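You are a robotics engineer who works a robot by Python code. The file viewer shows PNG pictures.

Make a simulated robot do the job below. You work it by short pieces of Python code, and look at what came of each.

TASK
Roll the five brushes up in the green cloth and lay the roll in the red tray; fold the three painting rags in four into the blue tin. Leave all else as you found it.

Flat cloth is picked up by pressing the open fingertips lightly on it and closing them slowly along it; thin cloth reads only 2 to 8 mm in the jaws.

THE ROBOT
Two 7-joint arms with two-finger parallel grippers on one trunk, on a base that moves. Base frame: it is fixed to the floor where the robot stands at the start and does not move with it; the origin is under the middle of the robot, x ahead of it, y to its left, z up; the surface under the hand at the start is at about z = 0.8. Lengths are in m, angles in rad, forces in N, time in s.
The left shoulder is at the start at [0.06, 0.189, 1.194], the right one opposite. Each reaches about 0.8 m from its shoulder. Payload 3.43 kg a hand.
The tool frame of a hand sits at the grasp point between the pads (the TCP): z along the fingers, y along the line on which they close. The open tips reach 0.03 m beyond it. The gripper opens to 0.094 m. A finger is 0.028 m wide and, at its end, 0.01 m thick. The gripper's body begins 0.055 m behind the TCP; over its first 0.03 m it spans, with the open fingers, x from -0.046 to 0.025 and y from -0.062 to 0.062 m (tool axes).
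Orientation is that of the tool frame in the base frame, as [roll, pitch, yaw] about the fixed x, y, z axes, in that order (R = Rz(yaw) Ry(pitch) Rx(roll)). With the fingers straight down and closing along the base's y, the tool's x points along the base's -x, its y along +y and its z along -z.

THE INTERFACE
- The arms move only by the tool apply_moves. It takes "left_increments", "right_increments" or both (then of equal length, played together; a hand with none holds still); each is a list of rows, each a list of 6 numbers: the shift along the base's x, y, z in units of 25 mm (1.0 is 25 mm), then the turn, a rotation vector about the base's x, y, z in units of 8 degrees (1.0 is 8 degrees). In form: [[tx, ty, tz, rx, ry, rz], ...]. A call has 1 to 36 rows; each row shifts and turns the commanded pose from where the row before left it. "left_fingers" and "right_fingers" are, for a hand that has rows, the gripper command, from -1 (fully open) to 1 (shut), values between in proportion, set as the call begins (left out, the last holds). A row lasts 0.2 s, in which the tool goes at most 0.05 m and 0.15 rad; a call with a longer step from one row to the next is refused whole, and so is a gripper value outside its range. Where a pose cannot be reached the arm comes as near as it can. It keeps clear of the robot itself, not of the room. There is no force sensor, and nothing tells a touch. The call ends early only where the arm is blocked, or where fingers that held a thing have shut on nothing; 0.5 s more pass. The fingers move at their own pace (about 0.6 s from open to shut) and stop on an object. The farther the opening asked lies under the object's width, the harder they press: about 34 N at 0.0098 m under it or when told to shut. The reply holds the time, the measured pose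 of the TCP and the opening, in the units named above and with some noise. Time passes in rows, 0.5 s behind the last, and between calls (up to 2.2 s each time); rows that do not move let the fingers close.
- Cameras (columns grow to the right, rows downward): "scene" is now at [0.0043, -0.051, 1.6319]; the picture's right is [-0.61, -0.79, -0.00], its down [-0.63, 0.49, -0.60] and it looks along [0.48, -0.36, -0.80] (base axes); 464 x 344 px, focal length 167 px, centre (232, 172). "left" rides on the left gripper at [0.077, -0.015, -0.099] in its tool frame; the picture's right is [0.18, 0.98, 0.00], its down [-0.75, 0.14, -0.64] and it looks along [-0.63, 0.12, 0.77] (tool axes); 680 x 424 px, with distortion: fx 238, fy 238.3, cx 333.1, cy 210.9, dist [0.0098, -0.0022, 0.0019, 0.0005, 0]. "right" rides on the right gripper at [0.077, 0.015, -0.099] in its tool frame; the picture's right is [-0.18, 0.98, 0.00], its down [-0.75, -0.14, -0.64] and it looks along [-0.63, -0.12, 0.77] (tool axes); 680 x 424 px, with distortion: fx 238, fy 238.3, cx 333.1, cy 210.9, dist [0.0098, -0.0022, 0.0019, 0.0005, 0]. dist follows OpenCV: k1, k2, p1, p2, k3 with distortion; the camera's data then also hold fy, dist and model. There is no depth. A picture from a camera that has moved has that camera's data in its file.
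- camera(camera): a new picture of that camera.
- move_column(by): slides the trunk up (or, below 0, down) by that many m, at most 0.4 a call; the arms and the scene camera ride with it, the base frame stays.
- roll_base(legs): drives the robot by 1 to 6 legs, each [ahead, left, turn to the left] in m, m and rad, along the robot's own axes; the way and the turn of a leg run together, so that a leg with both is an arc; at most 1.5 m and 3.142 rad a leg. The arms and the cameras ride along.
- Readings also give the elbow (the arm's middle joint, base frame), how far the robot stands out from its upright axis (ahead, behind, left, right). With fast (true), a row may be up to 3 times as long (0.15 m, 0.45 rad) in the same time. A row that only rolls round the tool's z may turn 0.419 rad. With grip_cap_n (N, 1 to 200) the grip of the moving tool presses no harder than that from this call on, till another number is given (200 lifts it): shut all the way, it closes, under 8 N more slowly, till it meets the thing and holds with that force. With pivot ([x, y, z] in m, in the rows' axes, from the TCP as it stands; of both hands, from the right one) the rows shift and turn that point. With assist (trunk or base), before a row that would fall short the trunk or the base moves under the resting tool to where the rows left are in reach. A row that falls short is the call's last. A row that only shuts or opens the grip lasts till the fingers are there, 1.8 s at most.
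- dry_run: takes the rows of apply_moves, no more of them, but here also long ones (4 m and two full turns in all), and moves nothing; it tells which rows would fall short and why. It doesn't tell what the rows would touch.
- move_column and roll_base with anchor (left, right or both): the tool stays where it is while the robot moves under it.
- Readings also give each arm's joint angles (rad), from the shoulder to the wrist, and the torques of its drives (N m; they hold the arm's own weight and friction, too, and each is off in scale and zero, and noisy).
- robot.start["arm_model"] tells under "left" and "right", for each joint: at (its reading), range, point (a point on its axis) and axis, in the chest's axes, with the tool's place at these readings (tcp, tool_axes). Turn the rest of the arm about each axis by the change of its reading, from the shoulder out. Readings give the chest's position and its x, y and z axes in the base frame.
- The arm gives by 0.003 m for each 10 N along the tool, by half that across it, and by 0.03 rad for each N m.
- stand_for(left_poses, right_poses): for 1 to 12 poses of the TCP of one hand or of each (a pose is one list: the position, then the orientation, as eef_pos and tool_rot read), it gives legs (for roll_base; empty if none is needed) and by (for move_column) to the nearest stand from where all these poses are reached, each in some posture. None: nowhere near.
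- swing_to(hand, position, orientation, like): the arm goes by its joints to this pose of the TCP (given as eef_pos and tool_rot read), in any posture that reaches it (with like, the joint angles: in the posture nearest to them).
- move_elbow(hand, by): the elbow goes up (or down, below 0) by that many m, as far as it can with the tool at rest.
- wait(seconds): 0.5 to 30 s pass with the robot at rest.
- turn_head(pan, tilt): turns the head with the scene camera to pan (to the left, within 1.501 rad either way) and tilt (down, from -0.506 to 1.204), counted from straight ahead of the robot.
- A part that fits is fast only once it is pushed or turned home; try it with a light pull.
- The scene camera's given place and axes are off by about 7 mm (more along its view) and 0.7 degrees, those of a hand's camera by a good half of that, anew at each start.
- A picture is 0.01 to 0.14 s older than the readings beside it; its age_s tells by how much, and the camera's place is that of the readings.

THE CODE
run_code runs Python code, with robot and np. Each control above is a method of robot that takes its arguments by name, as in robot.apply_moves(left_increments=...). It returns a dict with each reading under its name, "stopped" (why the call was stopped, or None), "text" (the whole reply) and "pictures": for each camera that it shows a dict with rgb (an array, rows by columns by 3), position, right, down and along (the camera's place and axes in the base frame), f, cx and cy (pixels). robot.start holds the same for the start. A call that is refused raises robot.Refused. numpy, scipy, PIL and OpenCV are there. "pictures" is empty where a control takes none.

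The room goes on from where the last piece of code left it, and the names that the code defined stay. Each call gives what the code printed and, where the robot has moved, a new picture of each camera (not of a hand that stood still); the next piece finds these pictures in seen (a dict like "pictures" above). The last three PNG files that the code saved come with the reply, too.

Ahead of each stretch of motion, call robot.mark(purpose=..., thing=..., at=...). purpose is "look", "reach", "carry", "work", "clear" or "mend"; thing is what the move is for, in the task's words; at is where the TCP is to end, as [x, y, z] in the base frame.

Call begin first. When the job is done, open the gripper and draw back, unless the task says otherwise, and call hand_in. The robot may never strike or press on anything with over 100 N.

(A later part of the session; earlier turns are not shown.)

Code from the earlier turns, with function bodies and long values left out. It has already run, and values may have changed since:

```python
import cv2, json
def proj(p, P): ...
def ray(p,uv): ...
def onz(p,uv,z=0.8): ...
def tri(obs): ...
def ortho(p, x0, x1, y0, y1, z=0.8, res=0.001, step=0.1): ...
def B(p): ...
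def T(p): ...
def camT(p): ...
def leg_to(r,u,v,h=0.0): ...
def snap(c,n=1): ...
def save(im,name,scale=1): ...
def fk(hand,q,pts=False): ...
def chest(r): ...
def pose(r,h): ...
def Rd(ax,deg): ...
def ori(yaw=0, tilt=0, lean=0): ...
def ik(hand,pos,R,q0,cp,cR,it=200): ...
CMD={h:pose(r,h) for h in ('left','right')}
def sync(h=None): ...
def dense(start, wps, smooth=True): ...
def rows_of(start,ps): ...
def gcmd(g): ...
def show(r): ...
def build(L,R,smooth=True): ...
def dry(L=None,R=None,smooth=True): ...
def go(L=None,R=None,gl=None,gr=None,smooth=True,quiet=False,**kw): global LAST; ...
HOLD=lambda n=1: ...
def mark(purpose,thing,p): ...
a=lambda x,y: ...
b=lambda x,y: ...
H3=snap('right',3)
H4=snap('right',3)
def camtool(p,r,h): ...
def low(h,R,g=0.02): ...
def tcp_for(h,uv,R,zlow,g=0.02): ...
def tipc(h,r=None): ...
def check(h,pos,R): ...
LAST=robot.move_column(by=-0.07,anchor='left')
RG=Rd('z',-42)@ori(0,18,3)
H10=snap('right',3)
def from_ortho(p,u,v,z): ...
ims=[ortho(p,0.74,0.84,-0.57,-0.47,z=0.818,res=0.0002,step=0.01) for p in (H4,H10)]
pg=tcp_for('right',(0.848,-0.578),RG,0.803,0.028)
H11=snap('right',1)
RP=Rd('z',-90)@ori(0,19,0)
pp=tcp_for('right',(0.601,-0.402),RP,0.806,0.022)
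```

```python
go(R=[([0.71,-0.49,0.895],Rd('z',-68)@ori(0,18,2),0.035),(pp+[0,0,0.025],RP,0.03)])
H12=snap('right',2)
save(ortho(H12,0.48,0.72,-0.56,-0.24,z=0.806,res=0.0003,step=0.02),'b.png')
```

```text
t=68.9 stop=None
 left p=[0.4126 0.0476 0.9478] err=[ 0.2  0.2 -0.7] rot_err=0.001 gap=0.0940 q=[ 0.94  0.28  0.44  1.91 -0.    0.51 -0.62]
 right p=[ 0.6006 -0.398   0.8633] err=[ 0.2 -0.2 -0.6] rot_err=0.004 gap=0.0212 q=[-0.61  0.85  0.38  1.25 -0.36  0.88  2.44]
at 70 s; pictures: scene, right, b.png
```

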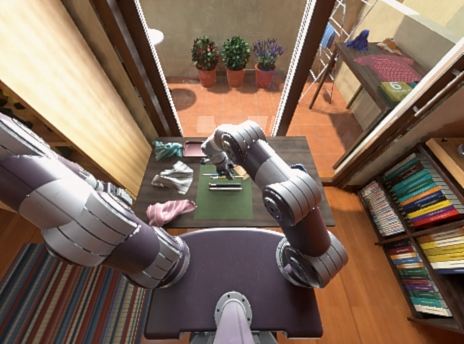

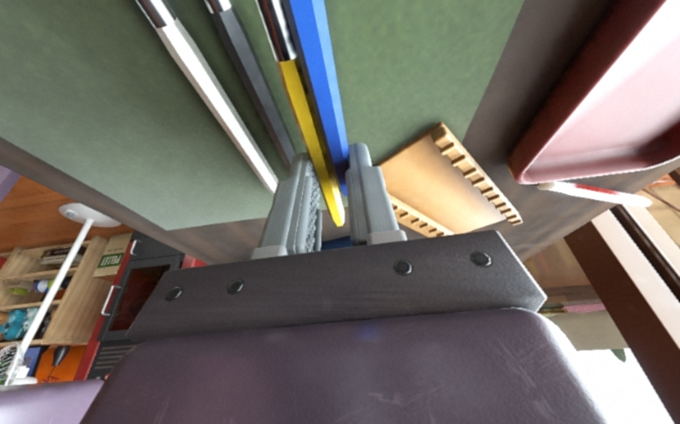

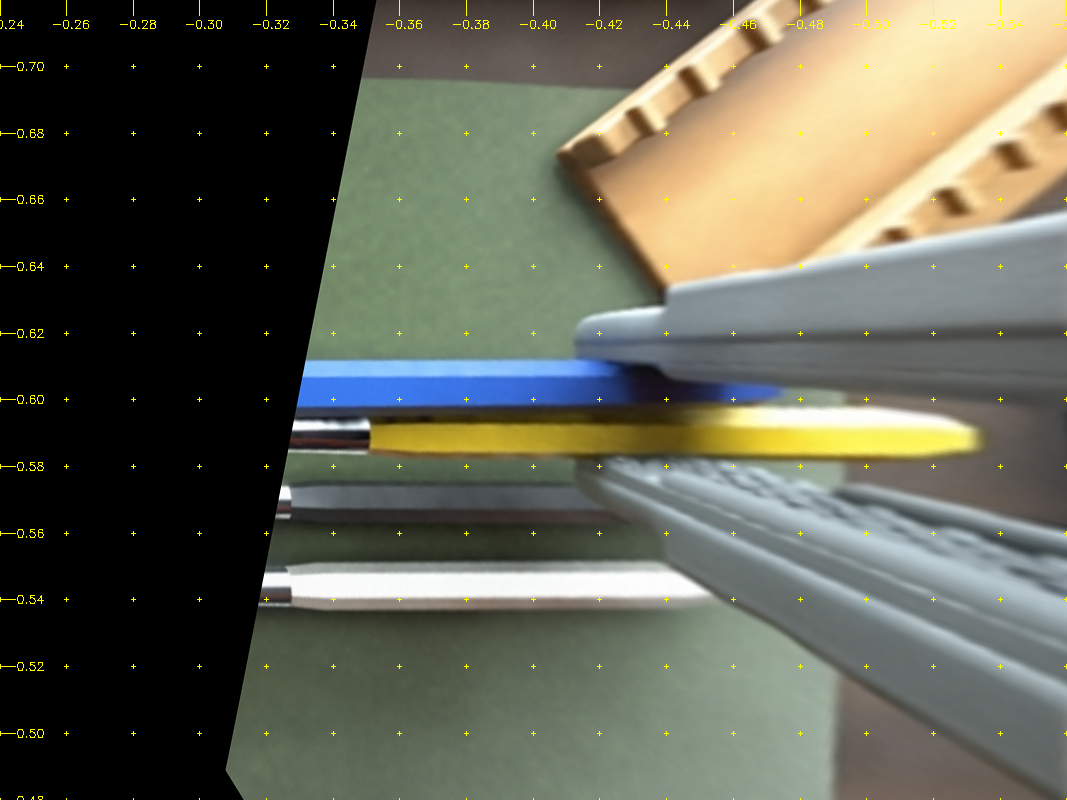

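```python
pp=tcp_for('right',(0.601,-0.400),RP,0.8055,0.022)
go(R=[(pp+[0,0,0.002],RP,0.012),(pp+[-0.004,0,0],RP,0.005),(pp+[-0.014,0,-0.0005],RP,0.005)])
go(R=HOLD(),gr=0.028,quiet=True)
mark("clear","yellow and blue brushes",pp+[-0.014,0,0.04])
go(R=[(pp+[-0.014,0,0.04],RP,0.015)])
H13=snap('right',2)
save(ortho(H13,0.48,0.80,-0.62,-0.24,z=0.806,res=0.0003,step=0.02),'b.png')
```

```text
t=73.3 stop=None
 left p=[0.4124 0.0477 0.9477] err=[-0.   0.3 -0.8] rot_err=0.001 gap=0.0940 q=[ 0.94  0.28  0.44  1.91 -0.    0.51 -0.62]
 right p=[ 0.5866 -0.3966  0.8376] err=[ 0.2 -0.8 -0.3] rot_err=0.005 gap=0.0212 q=[-0.63  0.87  0.42  1.26 -0.38  0.82  2.48]
t=75.4 stop=None
 left p=[0.4124 0.0476 0.9478] err=[ 0.   0.2 -0.7] rot_err=0.001 gap=0.0940 q=[ 0.94  0.28  0.44  1.91 -0.    0.51 -0.62]
 right p=[ 0.5863 -0.3962  0.8779] err=[-0.1 -0.4 -0.5] rot_err=0.005 gap=0.0284 q=[-0.63  0.78  0.4   1.31 -0.35  0.88  2.45]
at 75 s; pictures: scene, right, b.png
```

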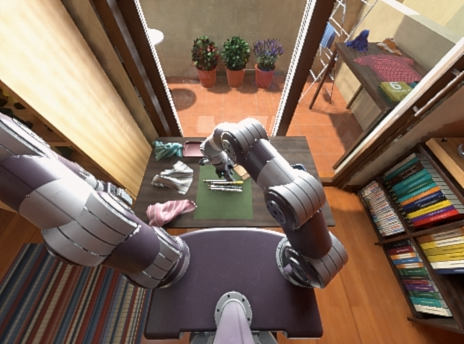

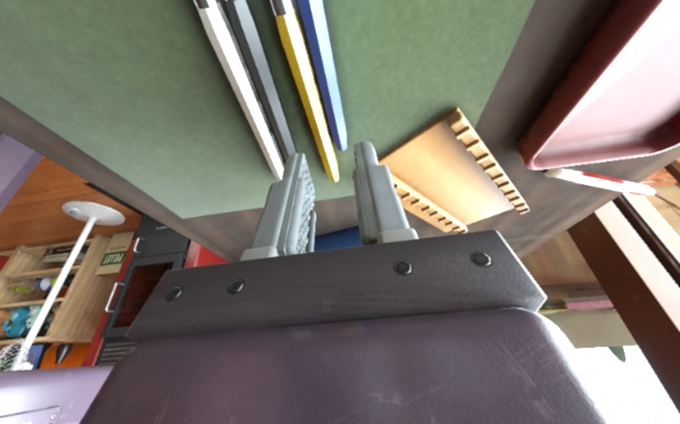

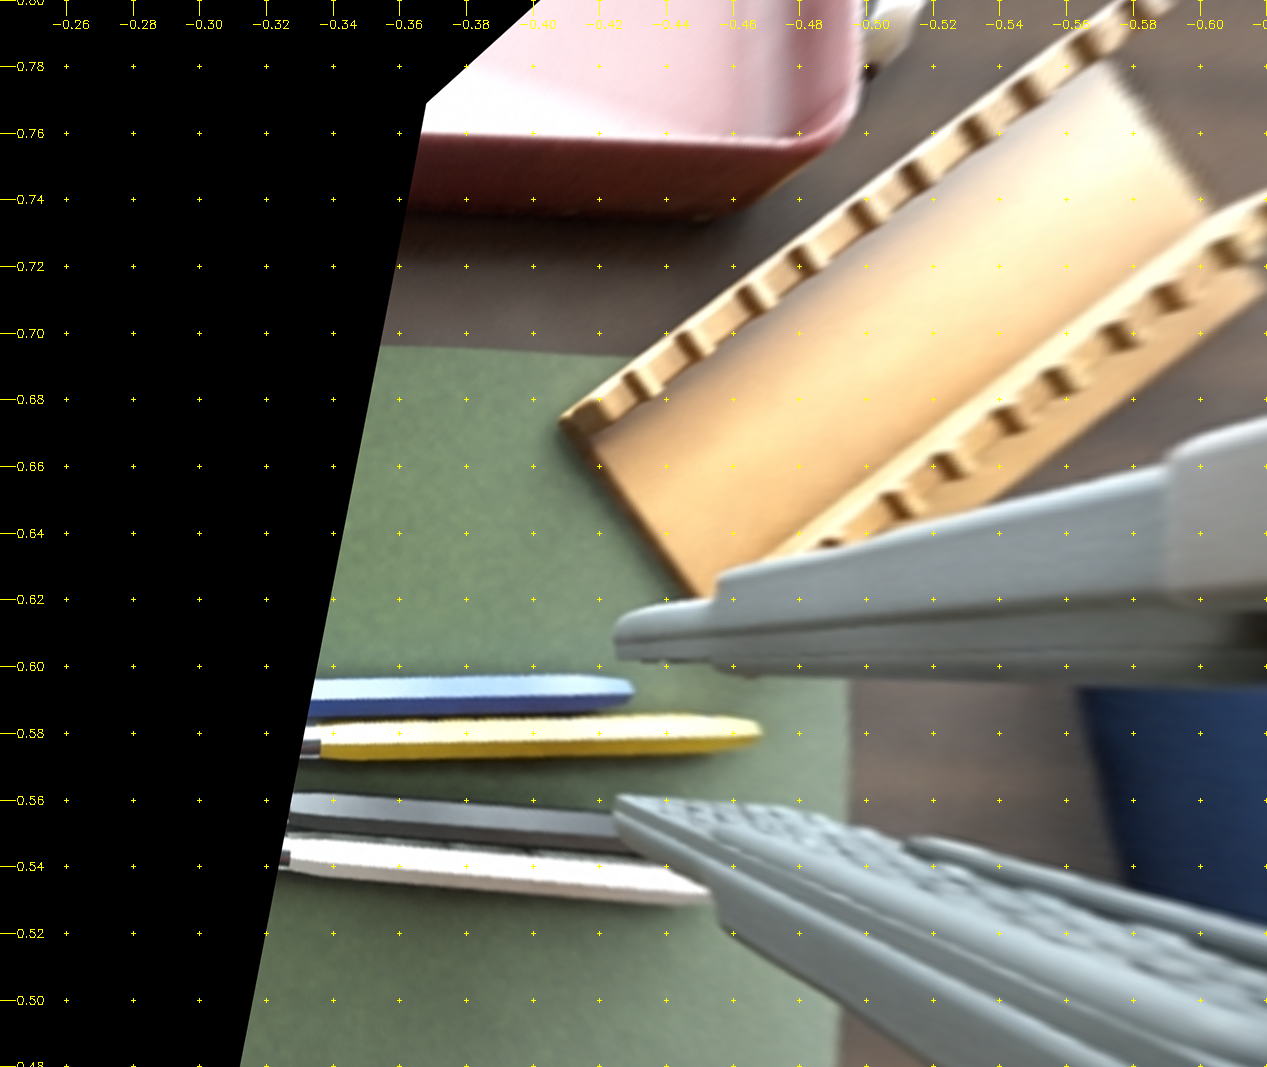

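```python
RG=Rd('z',-50.4)@ori(0,0,0)
pg=tcp_for('right',(0.674,-0.536),RG,0.8115); print(check('right',pg,RG))
mark("mend","brush rack",pg)
go(R=[(pg+[-0.003,0.003,0.04],RG,0.03)])
H14=snap('right',3)
save(ortho(H14,0.58,0.84,-0.68,-0.42,z=0.82,res=0.00025,step=0.02),'b.png')
```

```text
(array([-0.13,  0.89,  0.35,  1.28,  0.01,  0.62,  1.  ]), np.float64(0.0002))
t=77.1 stop=None
 left p=[0.4125 0.0475 0.9478] err=[ 0.1  0.1 -0.7] rot_err=0.001 gap=0.0940 q=[ 0.94  0.28  0.44  1.91 -0.    0.51 -0.62]
 right p=[ 0.6743 -0.5381  0.8794] err=[ 0.4 -0.6 -0.4] rot_err=0.007 gap=0.0284 q=[-0.14  0.78  0.35  1.32  0.    0.68  1.01]
at 77 s; pictures: scene, right, b.png
```

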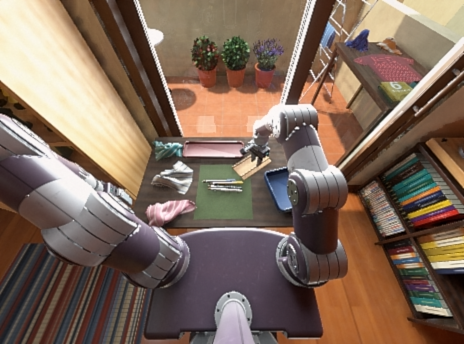

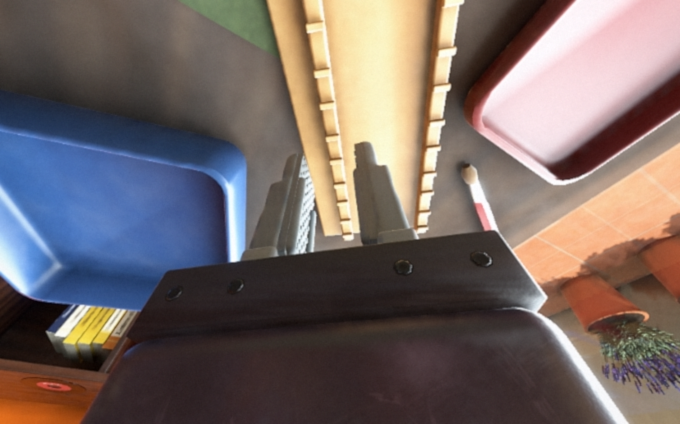

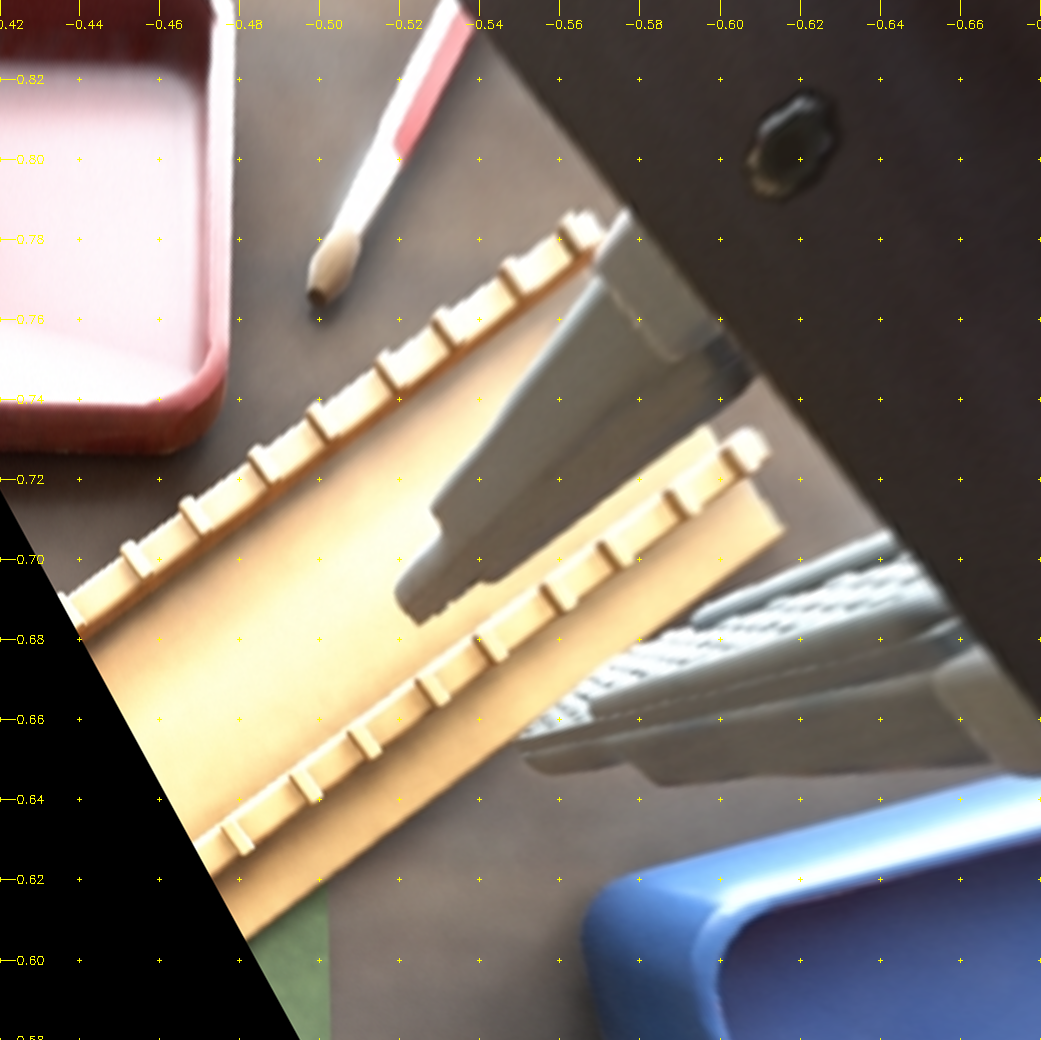

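```python
RG=Rd('z',-53)@ori(0,0,0)
pg=tcp_for('right',(0.6727,-0.5357),RG,0.8105)
go(R=[(pg+[0,0,0.01],RG,0.015),(pg,RG,0.005)])
go(R=HOLD(),gr=0.0,grip_cap_n=30)
```

```text
t=78.8 stop=None
 left p=[0.4124 0.0476 0.9478] err=[ 0.   0.2 -0.7] rot_err=0.001 gap=0.0940 q=[ 0.94  0.28  0.44  1.91 -0.    0.51 -0.62]
 right p=[ 0.6764 -0.5415  0.8383] err=[ 1.  -1.2 -0.5] rot_err=0.003 gap=0.0284 q=[-0.13  0.88  0.37  1.27  0.    0.62  1.05]
t=79.9 stop=None
 left p=[0.4124 0.0476 0.9478] err=[ 0.   0.2 -0.7] rot_err=0.001 gap=0.0940 q=[ 0.94  0.28  0.44  1.91 -0.    0.51 -0.62]
 right p=[ 0.6759 -0.5411  0.8383] err=[ 0.5 -0.8 -0.5] rot_err=0.003 gap=0.0097 q=[-0.13  0.88  0.37  1.27  0.    0.62  1.05]
at 80 s; pictures: scene, right
```

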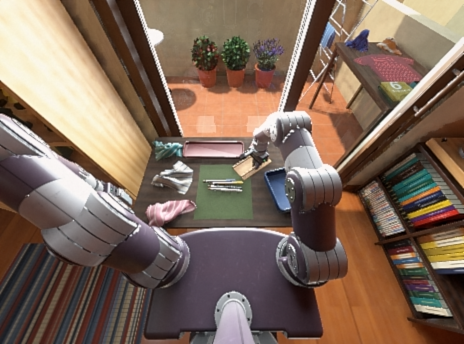

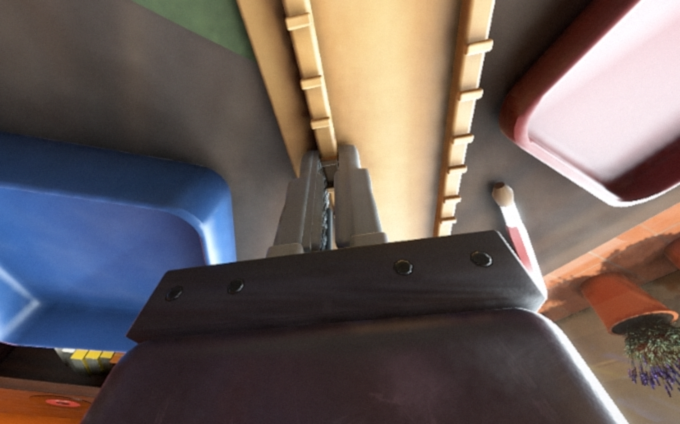

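```python
RP=Rd('z',-90)@ori(0,0,4)
pp=tcp_for('right',(0.774,-0.668),RP,0.8095,0.01); print(check('right',pp,RP))
mark("mend","brush rack",pp)
go(R=[(pg+[0,0,0.04],RG,0.012)],quiet=True)
assert LAST['right_finger_gap']>0.007
go(R=[((pg+pp)/2+[0,0,0.04],Rd('z',-72)@ori(0,0,2),0.025),(pp+[-0.004,0,0.022],RP,0.02)])
```

```text
(array([0.13, 1.24, 0.14, 0.82, 0.02, 0.87, 1.43]), np.float64(0.0))
t=83.8 stop=None
 left p=[0.4127 0.0473 0.948 ] err=[ 0.3 -0.1 -0.5] rot_err=0.001 gap=0.0940 q=[ 0.94  0.28  0.44  1.91 -0.    0.51 -0.63]
 right p=[ 0.768  -0.6742  0.86  ] err=[ 0.6 -0.9 -0.6] rot_err=0.004 gap=0.0097 q=[0.13 1.15 0.16 0.88 0.02 0.87 1.43]
at 84 s; pictures: scene, right
```

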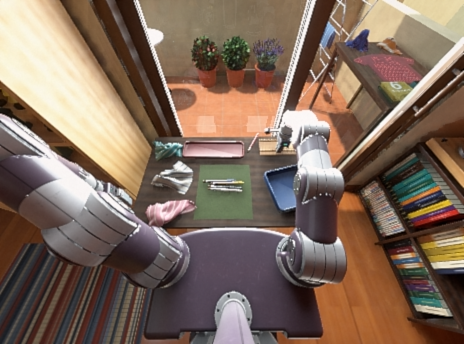

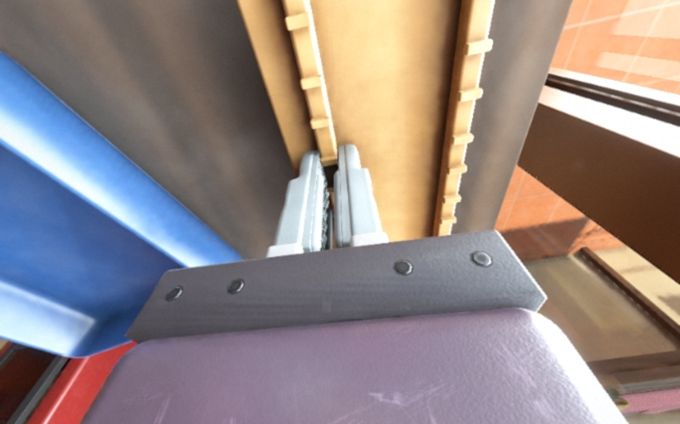

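```python
RP=Rd('z',-90)@ori(0,0,3)
pp=tcp_for('right',(0.773,-0.668),RP,0.8125,0.01); print(check('right',pp,RP))
go(R=[(pp+[0,0,0.005],RP,0.01),(pp,RP,0.004)])
go(R=HOLD(),gr=0.026,quiet=True)
RG=Rd('z',-26)@ori(0,17,3)
pg=tcp_for('right',(0.836,-0.5315),RG,0.803); print(check('right',pg,RG))
mark("reach","red brush",pg)
go(R=[(pp+[0,0,0.04],RP,0.015),(pg+[-0.012,0.004,0.04],RG,0.03)])
H15=snap('right',3)
save(ortho(H15,0.72,0.95,-0.70,-0.44,z=0.808,res=0.00025,step=0.02),'c.png')
```

```text
(array([0.13, 1.25, 0.13, 0.8 , 0.01, 0.91, 1.43]), np.float64(0.0))
t=85.1 stop=None
 left p=[0.4127 0.0473 0.948 ] err=[ 0.3 -0.1 -0.5] rot_err=0.001 gap=0.0940 q=[ 0.94  0.28  0.44  1.91 -0.    0.51 -0.63]
 right p=[ 0.7713 -0.6737  0.841 ] err=[ 0.3 -0.4 -0.4] rot_err=0.004 gap=0.0097 q=[0.13 1.23 0.14 0.81 0.01 0.9  1.44]
(array([-0.15,  1.39,  0.06,  0.64, -0.17,  0.78,  0.7 ]), np.float64(0.0))
t=89.2 stop=None
 left p=[0.4125 0.0477 0.9478] err=[ 0.1  0.3 -0.7] rot_err=0.001 gap=0.0940 q=[ 0.94  0.28  0.44  1.91 -0.    0.51 -0.62]
 right p=[ 0.8204 -0.5285  0.8762] err=[ 0.1 -0.5 -0.2] rot_err=0.006 gap=0.0256 q=[-0.16  1.2   0.13  0.8  -0.18  0.74  0.73]
at 89 s; pictures: scene, right, c.png
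```

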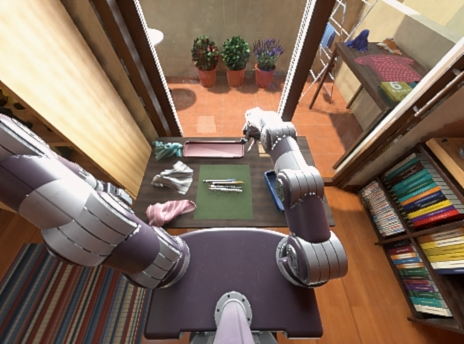

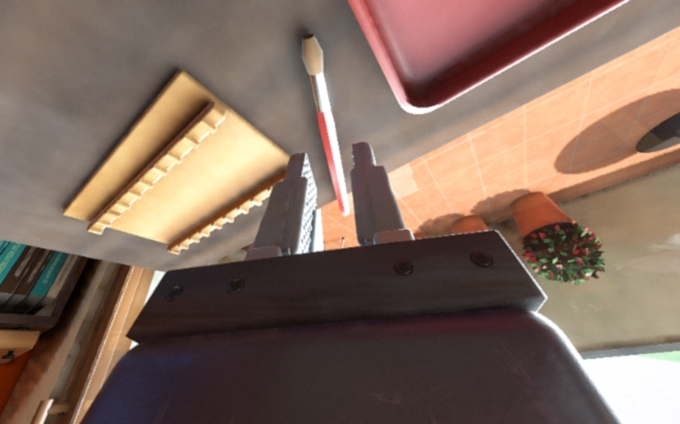

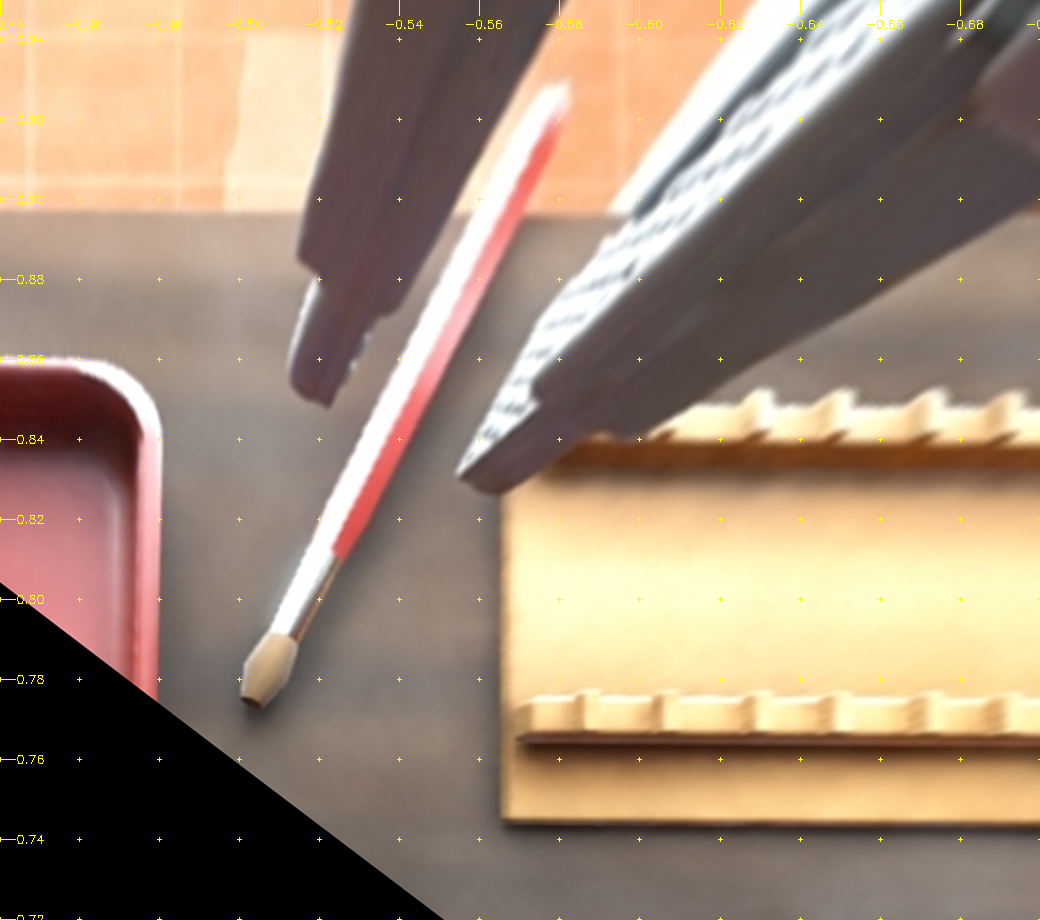

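```python
RG=Rd('z',-26.4)@ori(0,16,2)
pg=tcp_for('right',(0.833,-0.5300),RG,0.803); print(check('right',pg,RG))
go(R=[(pg+[-0.001,0,0.014],RG,0.015),(pg,RG,0.005)])
go(R=HOLD(),gr=0.0,grip_cap_n=12)
assert 0.009<LAST['right_finger_gap']<0.014
RP=Rd('z',-90)@ori(0,16,0)
pp=tcp_for('right',(0.617,-0.3505),RP,0.805,0.012); print(check('right',pp,RP))
mark("carry","red brush",pp)
go(R=[(pg+[-0.005,0,0.05],RG,0.018),([0.71,-0.44,0.90],Rd('z',-60)@ori(0,16,1)),(pp+[0,0,0.025],RP)])
H16=snap('right',2)
save(ortho(H16,0.48,0.72,-0.56,-0.22,z=0.806,res=0.0003,step=0.02),'b.png')
```

```text
(array([-0.16,  1.42,  0.05,  0.61, -0.17,  0.83,  0.71]), np.float64(0.0))
t=90.5 stop=None
 left p=[0.4123 0.0479 0.9482] err=[-0.1  0.5 -0.3] rot_err=0.001 gap=0.0940 q=[ 0.94  0.28  0.44  1.91 -0.    0.51 -0.63]
 right p=[ 0.8303 -0.5316  0.8368] err=[ 0.4 -1.4  0.8] rot_err=0.008 gap=0.0256 q=[-0.16  1.4   0.05  0.62 -0.17  0.82  0.71]
t=92.1 stop=None
 left p=[0.4125 0.048  0.9481] err=[ 0.1  0.6 -0.4] rot_err=0.001 gap=0.0940 q=[ 0.94  0.28  0.44  1.91 -0.    0.51 -0.62]
 right p=[ 0.8301 -0.5312  0.8365] err=[ 0.2 -1.   0.5] rot_err=0.005 gap=0.0119 q=[-0.16  1.41  0.05  0.61 -0.17  0.83  0.71]
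(array([-0.65,  1.05,  0.26,  1.08, -0.28,  0.93,  2.4 ]), np.float64(0.0003))
t=95.2 stop=None
 left p=[0.4128 0.0478 0.9484] err=[ 0.4  0.4 -0.1] rot_err=0.001 gap=0.0940 q=[ 0.94  0.26  0.48  1.89 -0.    0.51 -0.62]
 right p=[ 0.6164 -0.3485  0.8618] err=[-0.  -0.7 -0.6] rot_err=0.004 gap=0.0119 q=[-0.65  0.99  0.28  1.09 -0.27  0.97  2.4 ]
at 95 s; pictures: scene, right, b.png
```

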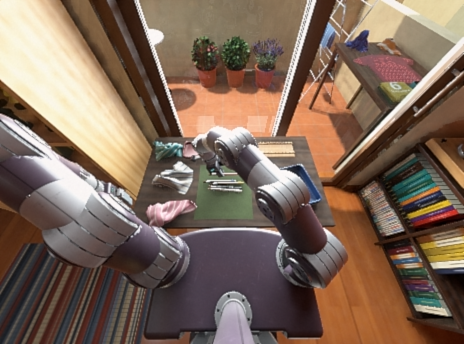

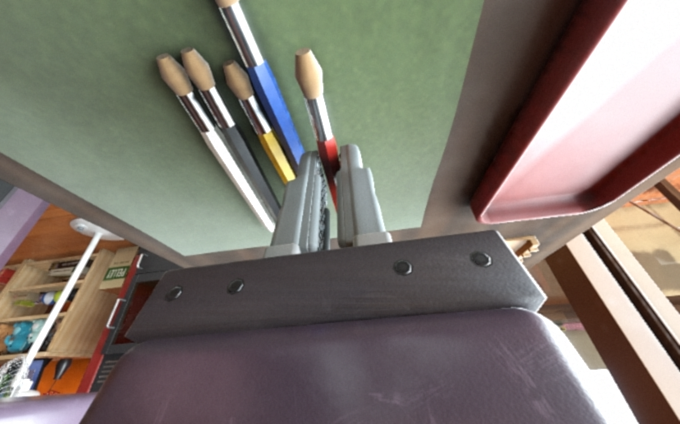

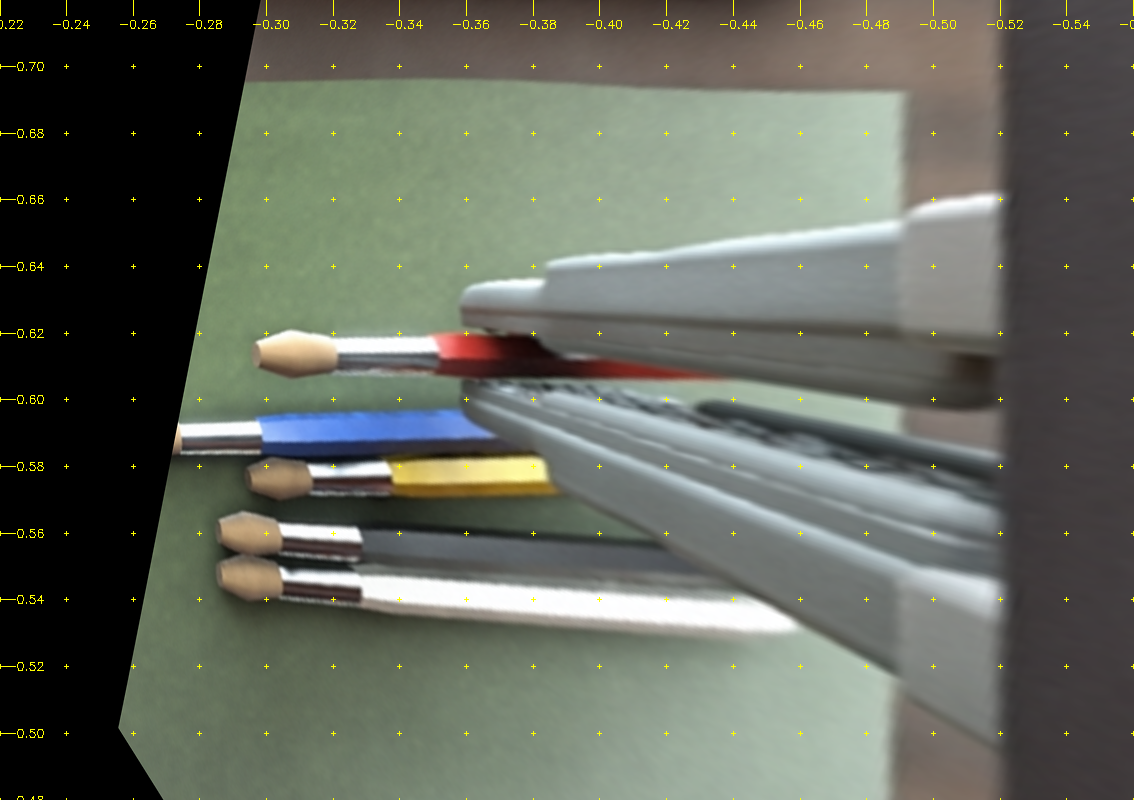

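```python
RP=Rd('z',-90)@ori(0,16,1)
pp=tcp_for('right',(0.617,-0.3525),RP,0.805,0.012)
go(R=[(pp+[0,0,0.002],RP,0.012),(pp+[-0.004,0,0],RP,0.005),(pp+[-0.014,0,-0.0005],RP,0.005)])
go(R=HOLD(),gr=0.018,quiet=True)
for h,yaw,v in (('left',-90,-0.30),('right',90,-0.445)):
    for u,t in ((0.68,0),(0.52,20),(0.52,40)):
        R=ori(yaw,t); print(h,u,t,check(h,tcp_for(h,(u,v),R,0.802),R))
```

```text
t=96.6 stop=None
 left p=[0.4126 0.048  0.9484] err=[ 0.2  0.6 -0.1] rot_err=0.001 gap=0.0940 q=[ 0.94  0.26  0.48  1.89 -0.    0.51 -0.62]
 right p=[ 0.6017 -0.3508  0.8368] err=[-0.2 -1.  -0.3] rot_err=0.006 gap=0.0119 q=[-0.67  0.98  0.34  1.14 -0.3   0.87  2.46]
left 0.68 0 (array([-0.18,  0.93,  0.36,  1.23, -0.01,  0.62, -1.38]), np.float64(0.0))
left 0.52 20 (array([-0.35,  0.34,  0.9 ,  1.92,  0.35, -0.36, -1.57]), np.float64(0.0))
left 0.52 40 (array([-0.49,  0.29,  1.18,  1.9 ,  0.4 , -0.9 , -1.44]), np.float64(0.0))
right 0.68 0 (array([-0.39,  1.25, -0.29,  1.63,  2.83, -0.5 ,  2.22]), np.float64(0.0345))
right 0.52 20 (array([-0.6 ,  0.28,  1.01,  1.7 , -2.22,  0.24,  1.24]), np.float64(0.0))
right 0.52 40 (array([-0.78,  0.43,  0.96,  1.89, -2.47,  0.8 ,  1.71]), np.float64(0.0))
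at 97 s; pictures: scene, right
```

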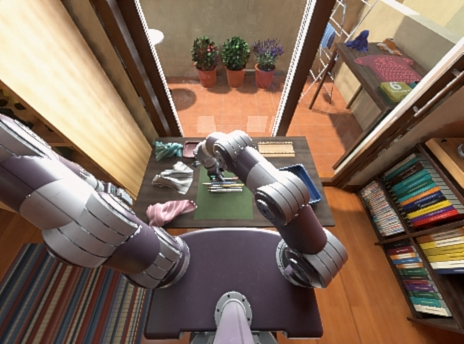

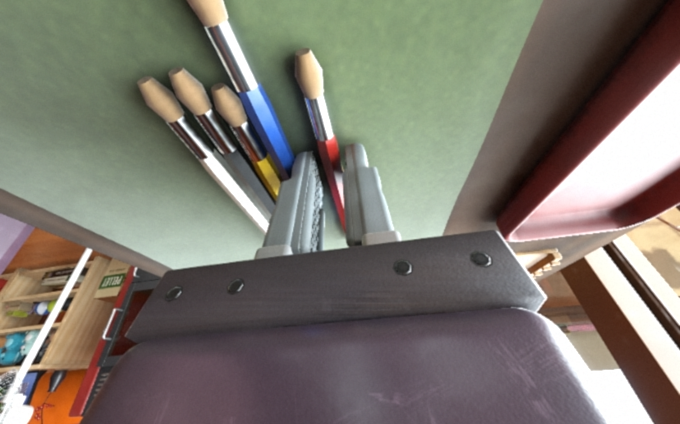

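```python
RL=ori(-90); RR=ori(90)
pl=tcp_for('left',(0.682,-0.295),RL,0.803); pr=tcp_for('right',(0.680,-0.448),RR,0.803)
mark("reach","green cloth, far edge",pr)
go(R=[(CMD['right'][0]+[0,0,0.03],None,0.015)],quiet=True)
WR=[([0.645,-0.41,0.90],ori(0,5),12),(pr+[0,0,0.045],RR,12)]
WL=[([0.55,-0.13,0.94],ori(-36),12),(pl+[0,0,0.045],RL,12)]
dry(L=WL,R=WR)
go(L=WL,R=WR,gl=0.036,gr=0.036)
HL=snap('left',3); HR=snap('right',3)
save(ortho(HL,0.48,0.76,-0.56,-0.20,z=0.803,res=0.0003,step=0.02),'a.png')
save(ortho(HR,0.48,0.76,-0.56,-0.20,z=0.803,res=0.0003,step=0.02),'b.png')
```

```text
25 every row is in reach
t=104.4 stop=None
 left p=[ 0.6811 -0.3007  0.8748] err=[-0.2 -0.2  0.8] rot_err=0.007 gap=0.0356 q=[-0.16  0.81  0.35  1.3  -0.    0.68 -1.4 ]
 right p=[ 0.6802 -0.4441  0.8749] err=[-0.4 -1.4 -1.4] rot_err=0.004 gap=0.0356 q=[-0.33  0.9   0.28  1.21  0.    0.75 -1.25]
at 104 s; pictures: scene, right, left, a.png, b.png
```

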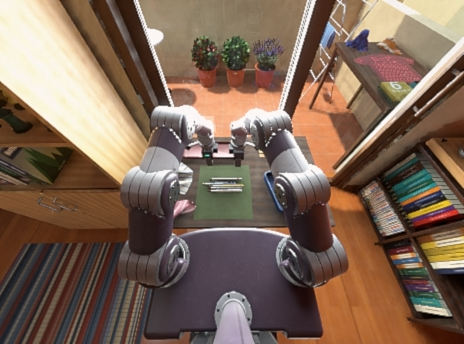

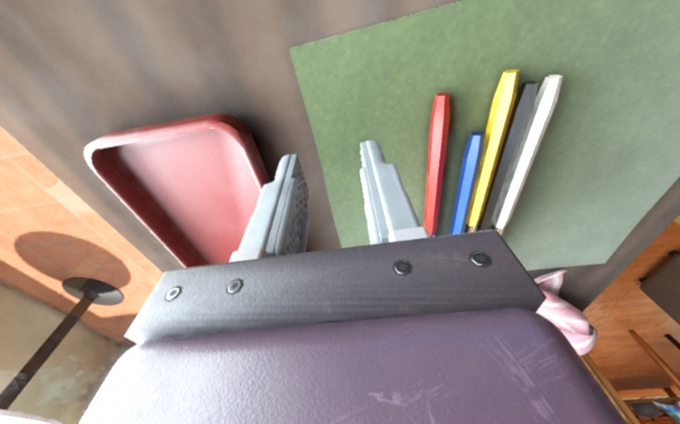

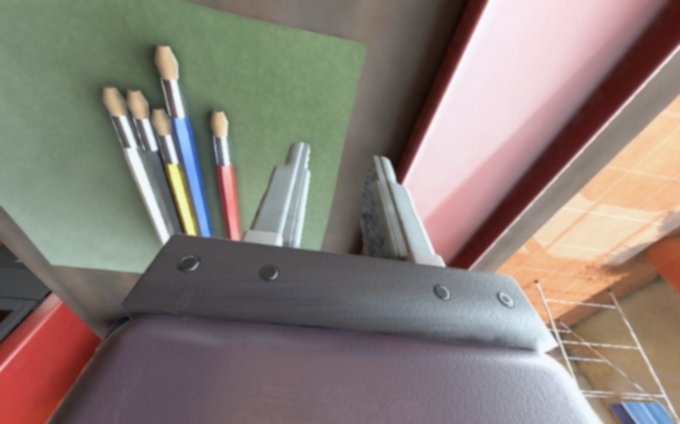

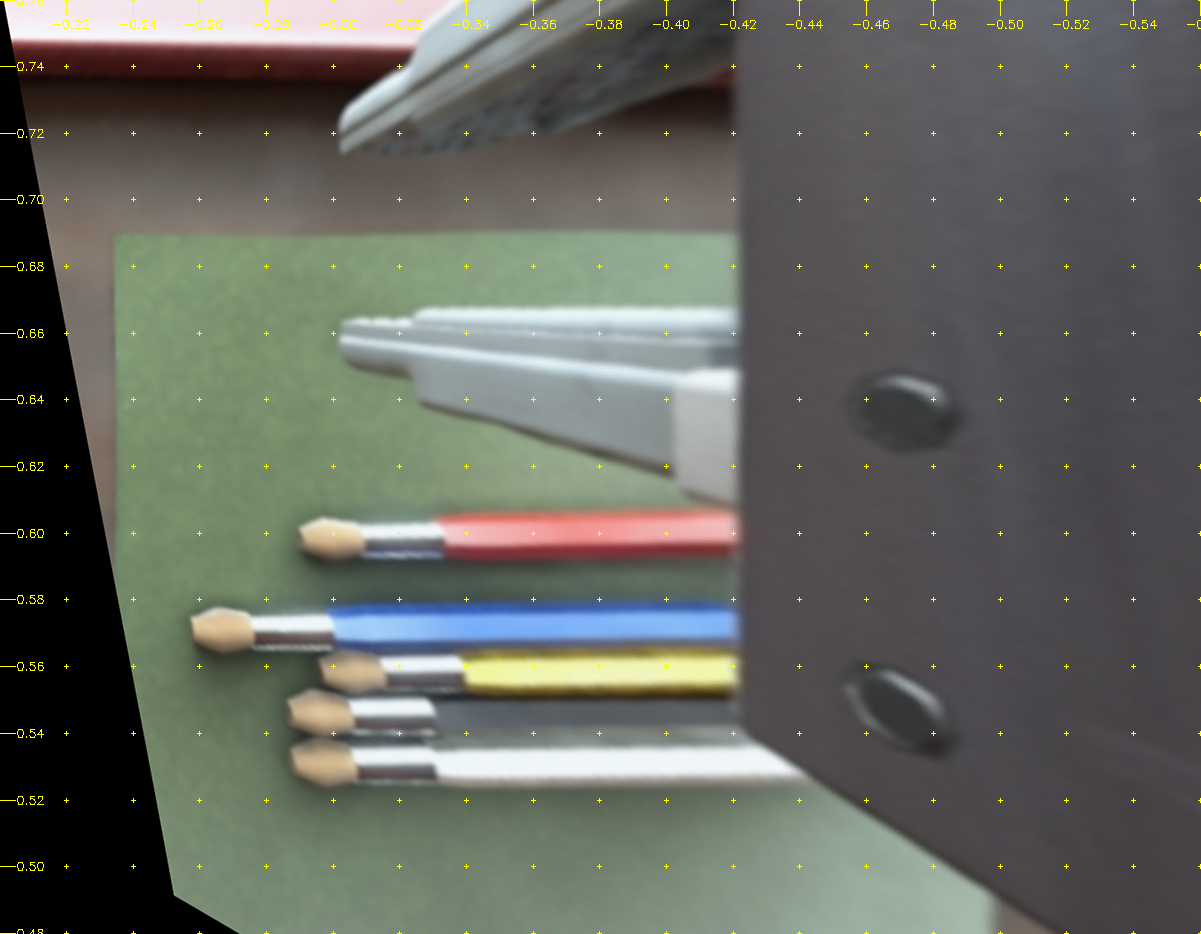

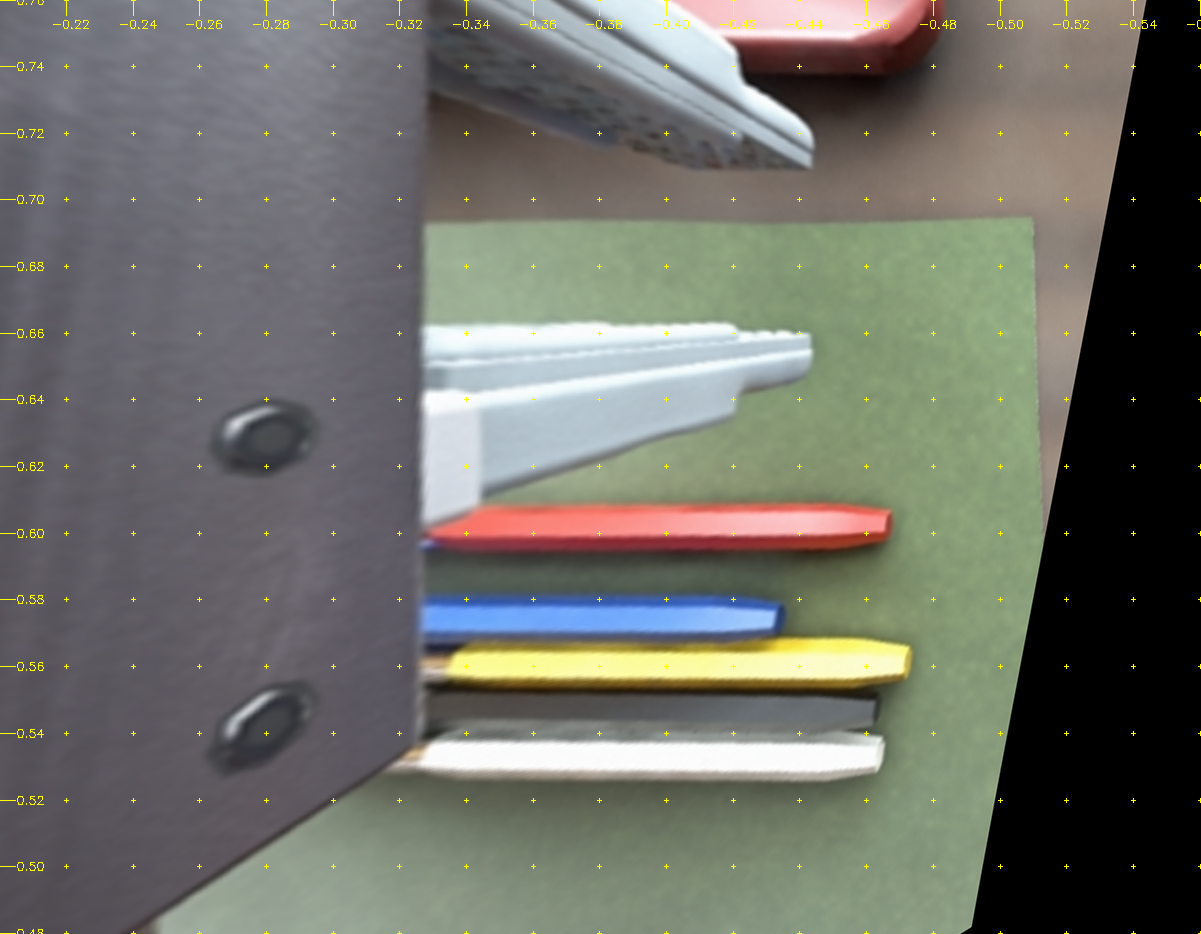

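```python
def fz(h,r=None):
    # vertical-force indicator from the shoulder..wrist torques (least squares on the three pitch joints)
    r=r or LAST; cp,cR=chest(r); x,Rx,P,A=fk(h,r[h+'_joint angles'],True)
    J=np.cross(A,x-P)[:,2]; return np.round(J[[1,2,3]],2), np.array(r[h+'_joint torques'])[[1,2,3]]
def zrep(hs=('left','right')):
    for h in hs:
        p,R=pose(LAST,h); print(h,'low cmd %.4f meas %.4f'%(CMD[h][0][2]+low(h,CMD[h][1]),p[2]+low(h,R)),fz(h))
pl=tcp_for('left',(0.666,-0.295),RL,0.805); pr=tcp_for('right',(0.669,-0.448),RR,0.805)
go(L=[(pl+[0,0,0.006],RL,0.015),(pl,RL,0.004)],R=[(pr+[0,0,0.006],RR,0.015),(pr,RR,0.004)],quiet=True); zrep()
d=np.array([0,0,0.0035])
go(L=[(pl-d,RL,2)],R=[(pr-d,RR,2)],quiet=True); zrep()
```

```text
left low cmd 0.8050 meas 0.8059 (array([-0.46, -0.34, -0.18]), array([-11.56,  -8.12,  -3.12]))
right low cmd 0.8050 meas 0.8057 (array([-0.48, -0.36, -0.19]), array([-13.84,  -8.27,  -3.09]))
left low cmd 0.8015 meas 0.8039 (array([-0.46, -0.34, -0.18]), array([-11.13,  -7.66,  -3.1 ]))
right low cmd 0.8015 meas 0.8055 (array([-0.49, -0.36, -0.19]), array([-10.59,  -6.02,  -1.81]))
at 107 s; pictures: scene, right, left
```

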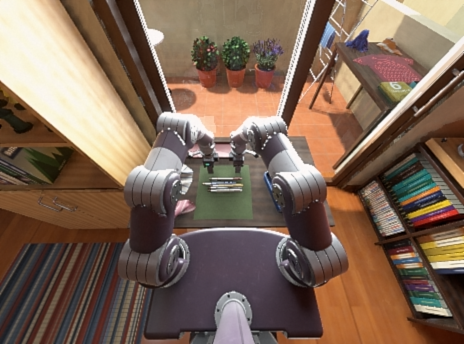

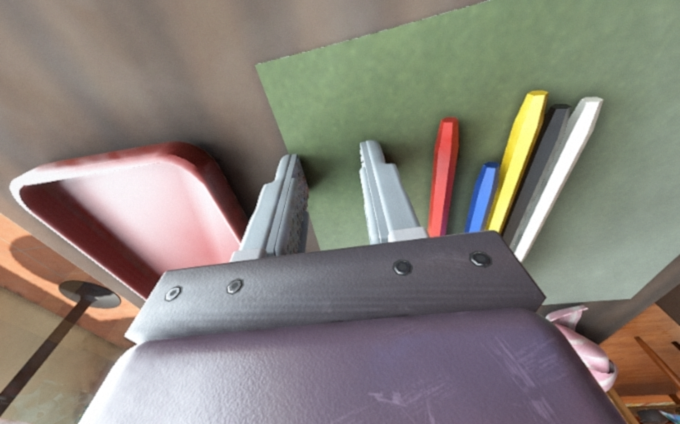

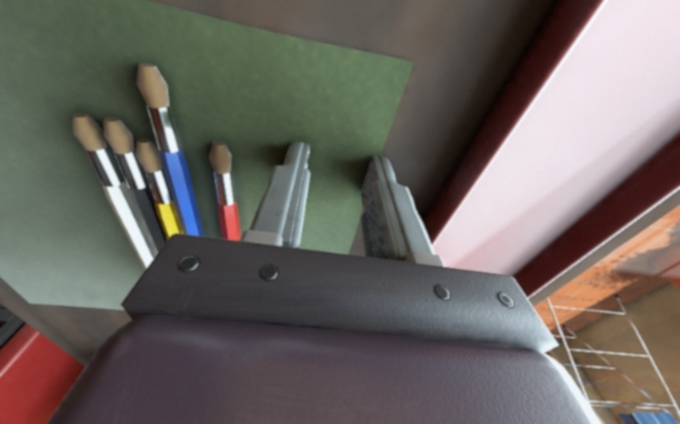

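```python
mark("work","green cloth, pinch the far edge",pr)
go(L=[(pl-d-[0,0,0.001],RL,1)]+HOLD(4),R=[(pr-d+[0,0,0.0007],RR,1)]+HOLD(4),gl=0,gr=0,grip_cap_n=7.5); zrep()
```

```text
t=109.7 stop=None
 left p=[ 0.6657 -0.3007  0.8298] err=[ 0.4 -0.2  3.3] rot_err=0.004 gap=0.0097 q=[-0.16  0.87  0.4   1.3   0.    0.57 -1.4 ]
 right p=[ 0.6712 -0.4435  0.8339] err=[ 1.6 -0.8  3.4] rot_err=0.007 gap=0.0122 q=[-0.34  0.96  0.32  1.21 -0.    0.65 -1.24]
left low cmd 0.8005 meas 0.8037 (array([-0.46, -0.34, -0.18]), array([-10.25,  -6.24,  -1.7 ]))
right low cmd 0.8022 meas 0.8054 (array([-0.49, -0.36, -0.2 ]), array([-10.51,  -5.34,  -1.38]))
at 110 s; pictures: scene, right, left
```

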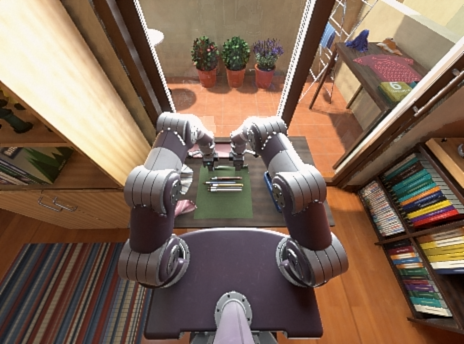

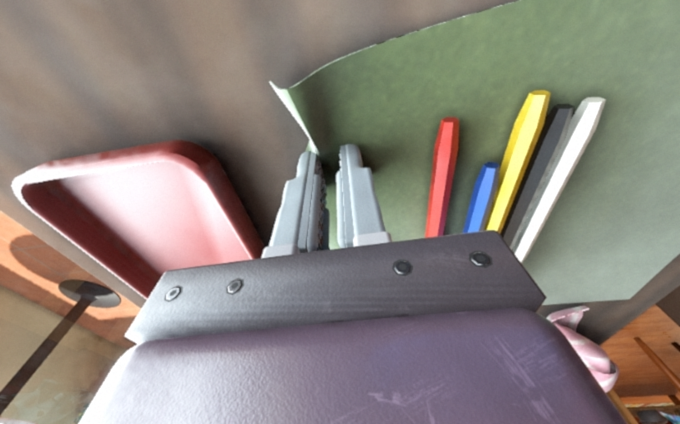

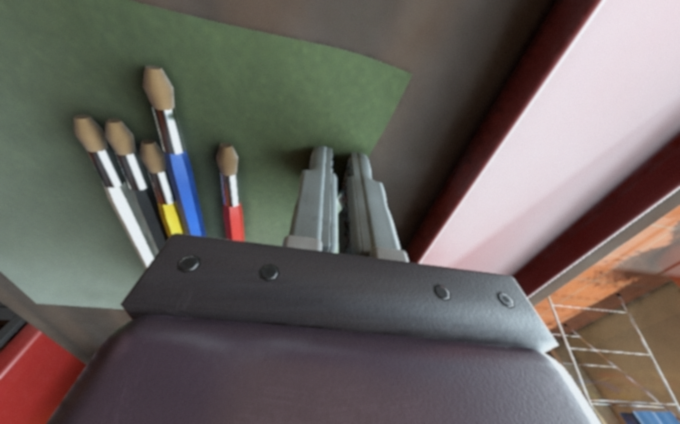

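```python
def crop(p,x0,x1,y0,y1,s):
    return cv2.resize(p['rgb'][y0:y1,x0:x1],None,fx=s,fy=s,interpolation=cv2.INTER_CUBIC)
a1=crop(snap('left',3),250,430,40,260,3); a2=crop(snap('right',3),250,430,40,260,3)
go(L=HOLD(),R=HOLD(),gl=0,gr=0,grip_cap_n=25); zrep()
b1=crop(snap('left',3),250,430,40,260,3); b2=crop(snap('right',3),250,430,40,260,3)
save(np.hstack([a1,a2]),'a.png'); save(np.hstack([b1,b2]),'b.png')
```

```text
t=110.9 stop=None
 left p=[ 0.6658 -0.3012  0.8298] err=[ 0.5 -0.7  3.3] rot_err=0.006 gap=0.0018 q=[-0.16  0.87  0.4   1.3   0.01  0.57 -1.41]
 right p=[ 0.6709 -0.443   0.8338] err=[ 1.3 -0.3  3.3] rot_err=0.006 gap=0.0014 q=[-0.34  0.96  0.32  1.2  -0.    0.66 -1.24]
left low cmd 0.8005 meas 0.8037 (array([-0.46, -0.34, -0.18]), array([-11.18,  -6.59,  -2.14]))
right low cmd 0.8022 meas 0.8054 (array([-0.49, -0.36, -0.19]), array([-10.03,  -5.99,  -1.57]))
at 111 s; pictures: scene, right, left, a.png, b.png
```

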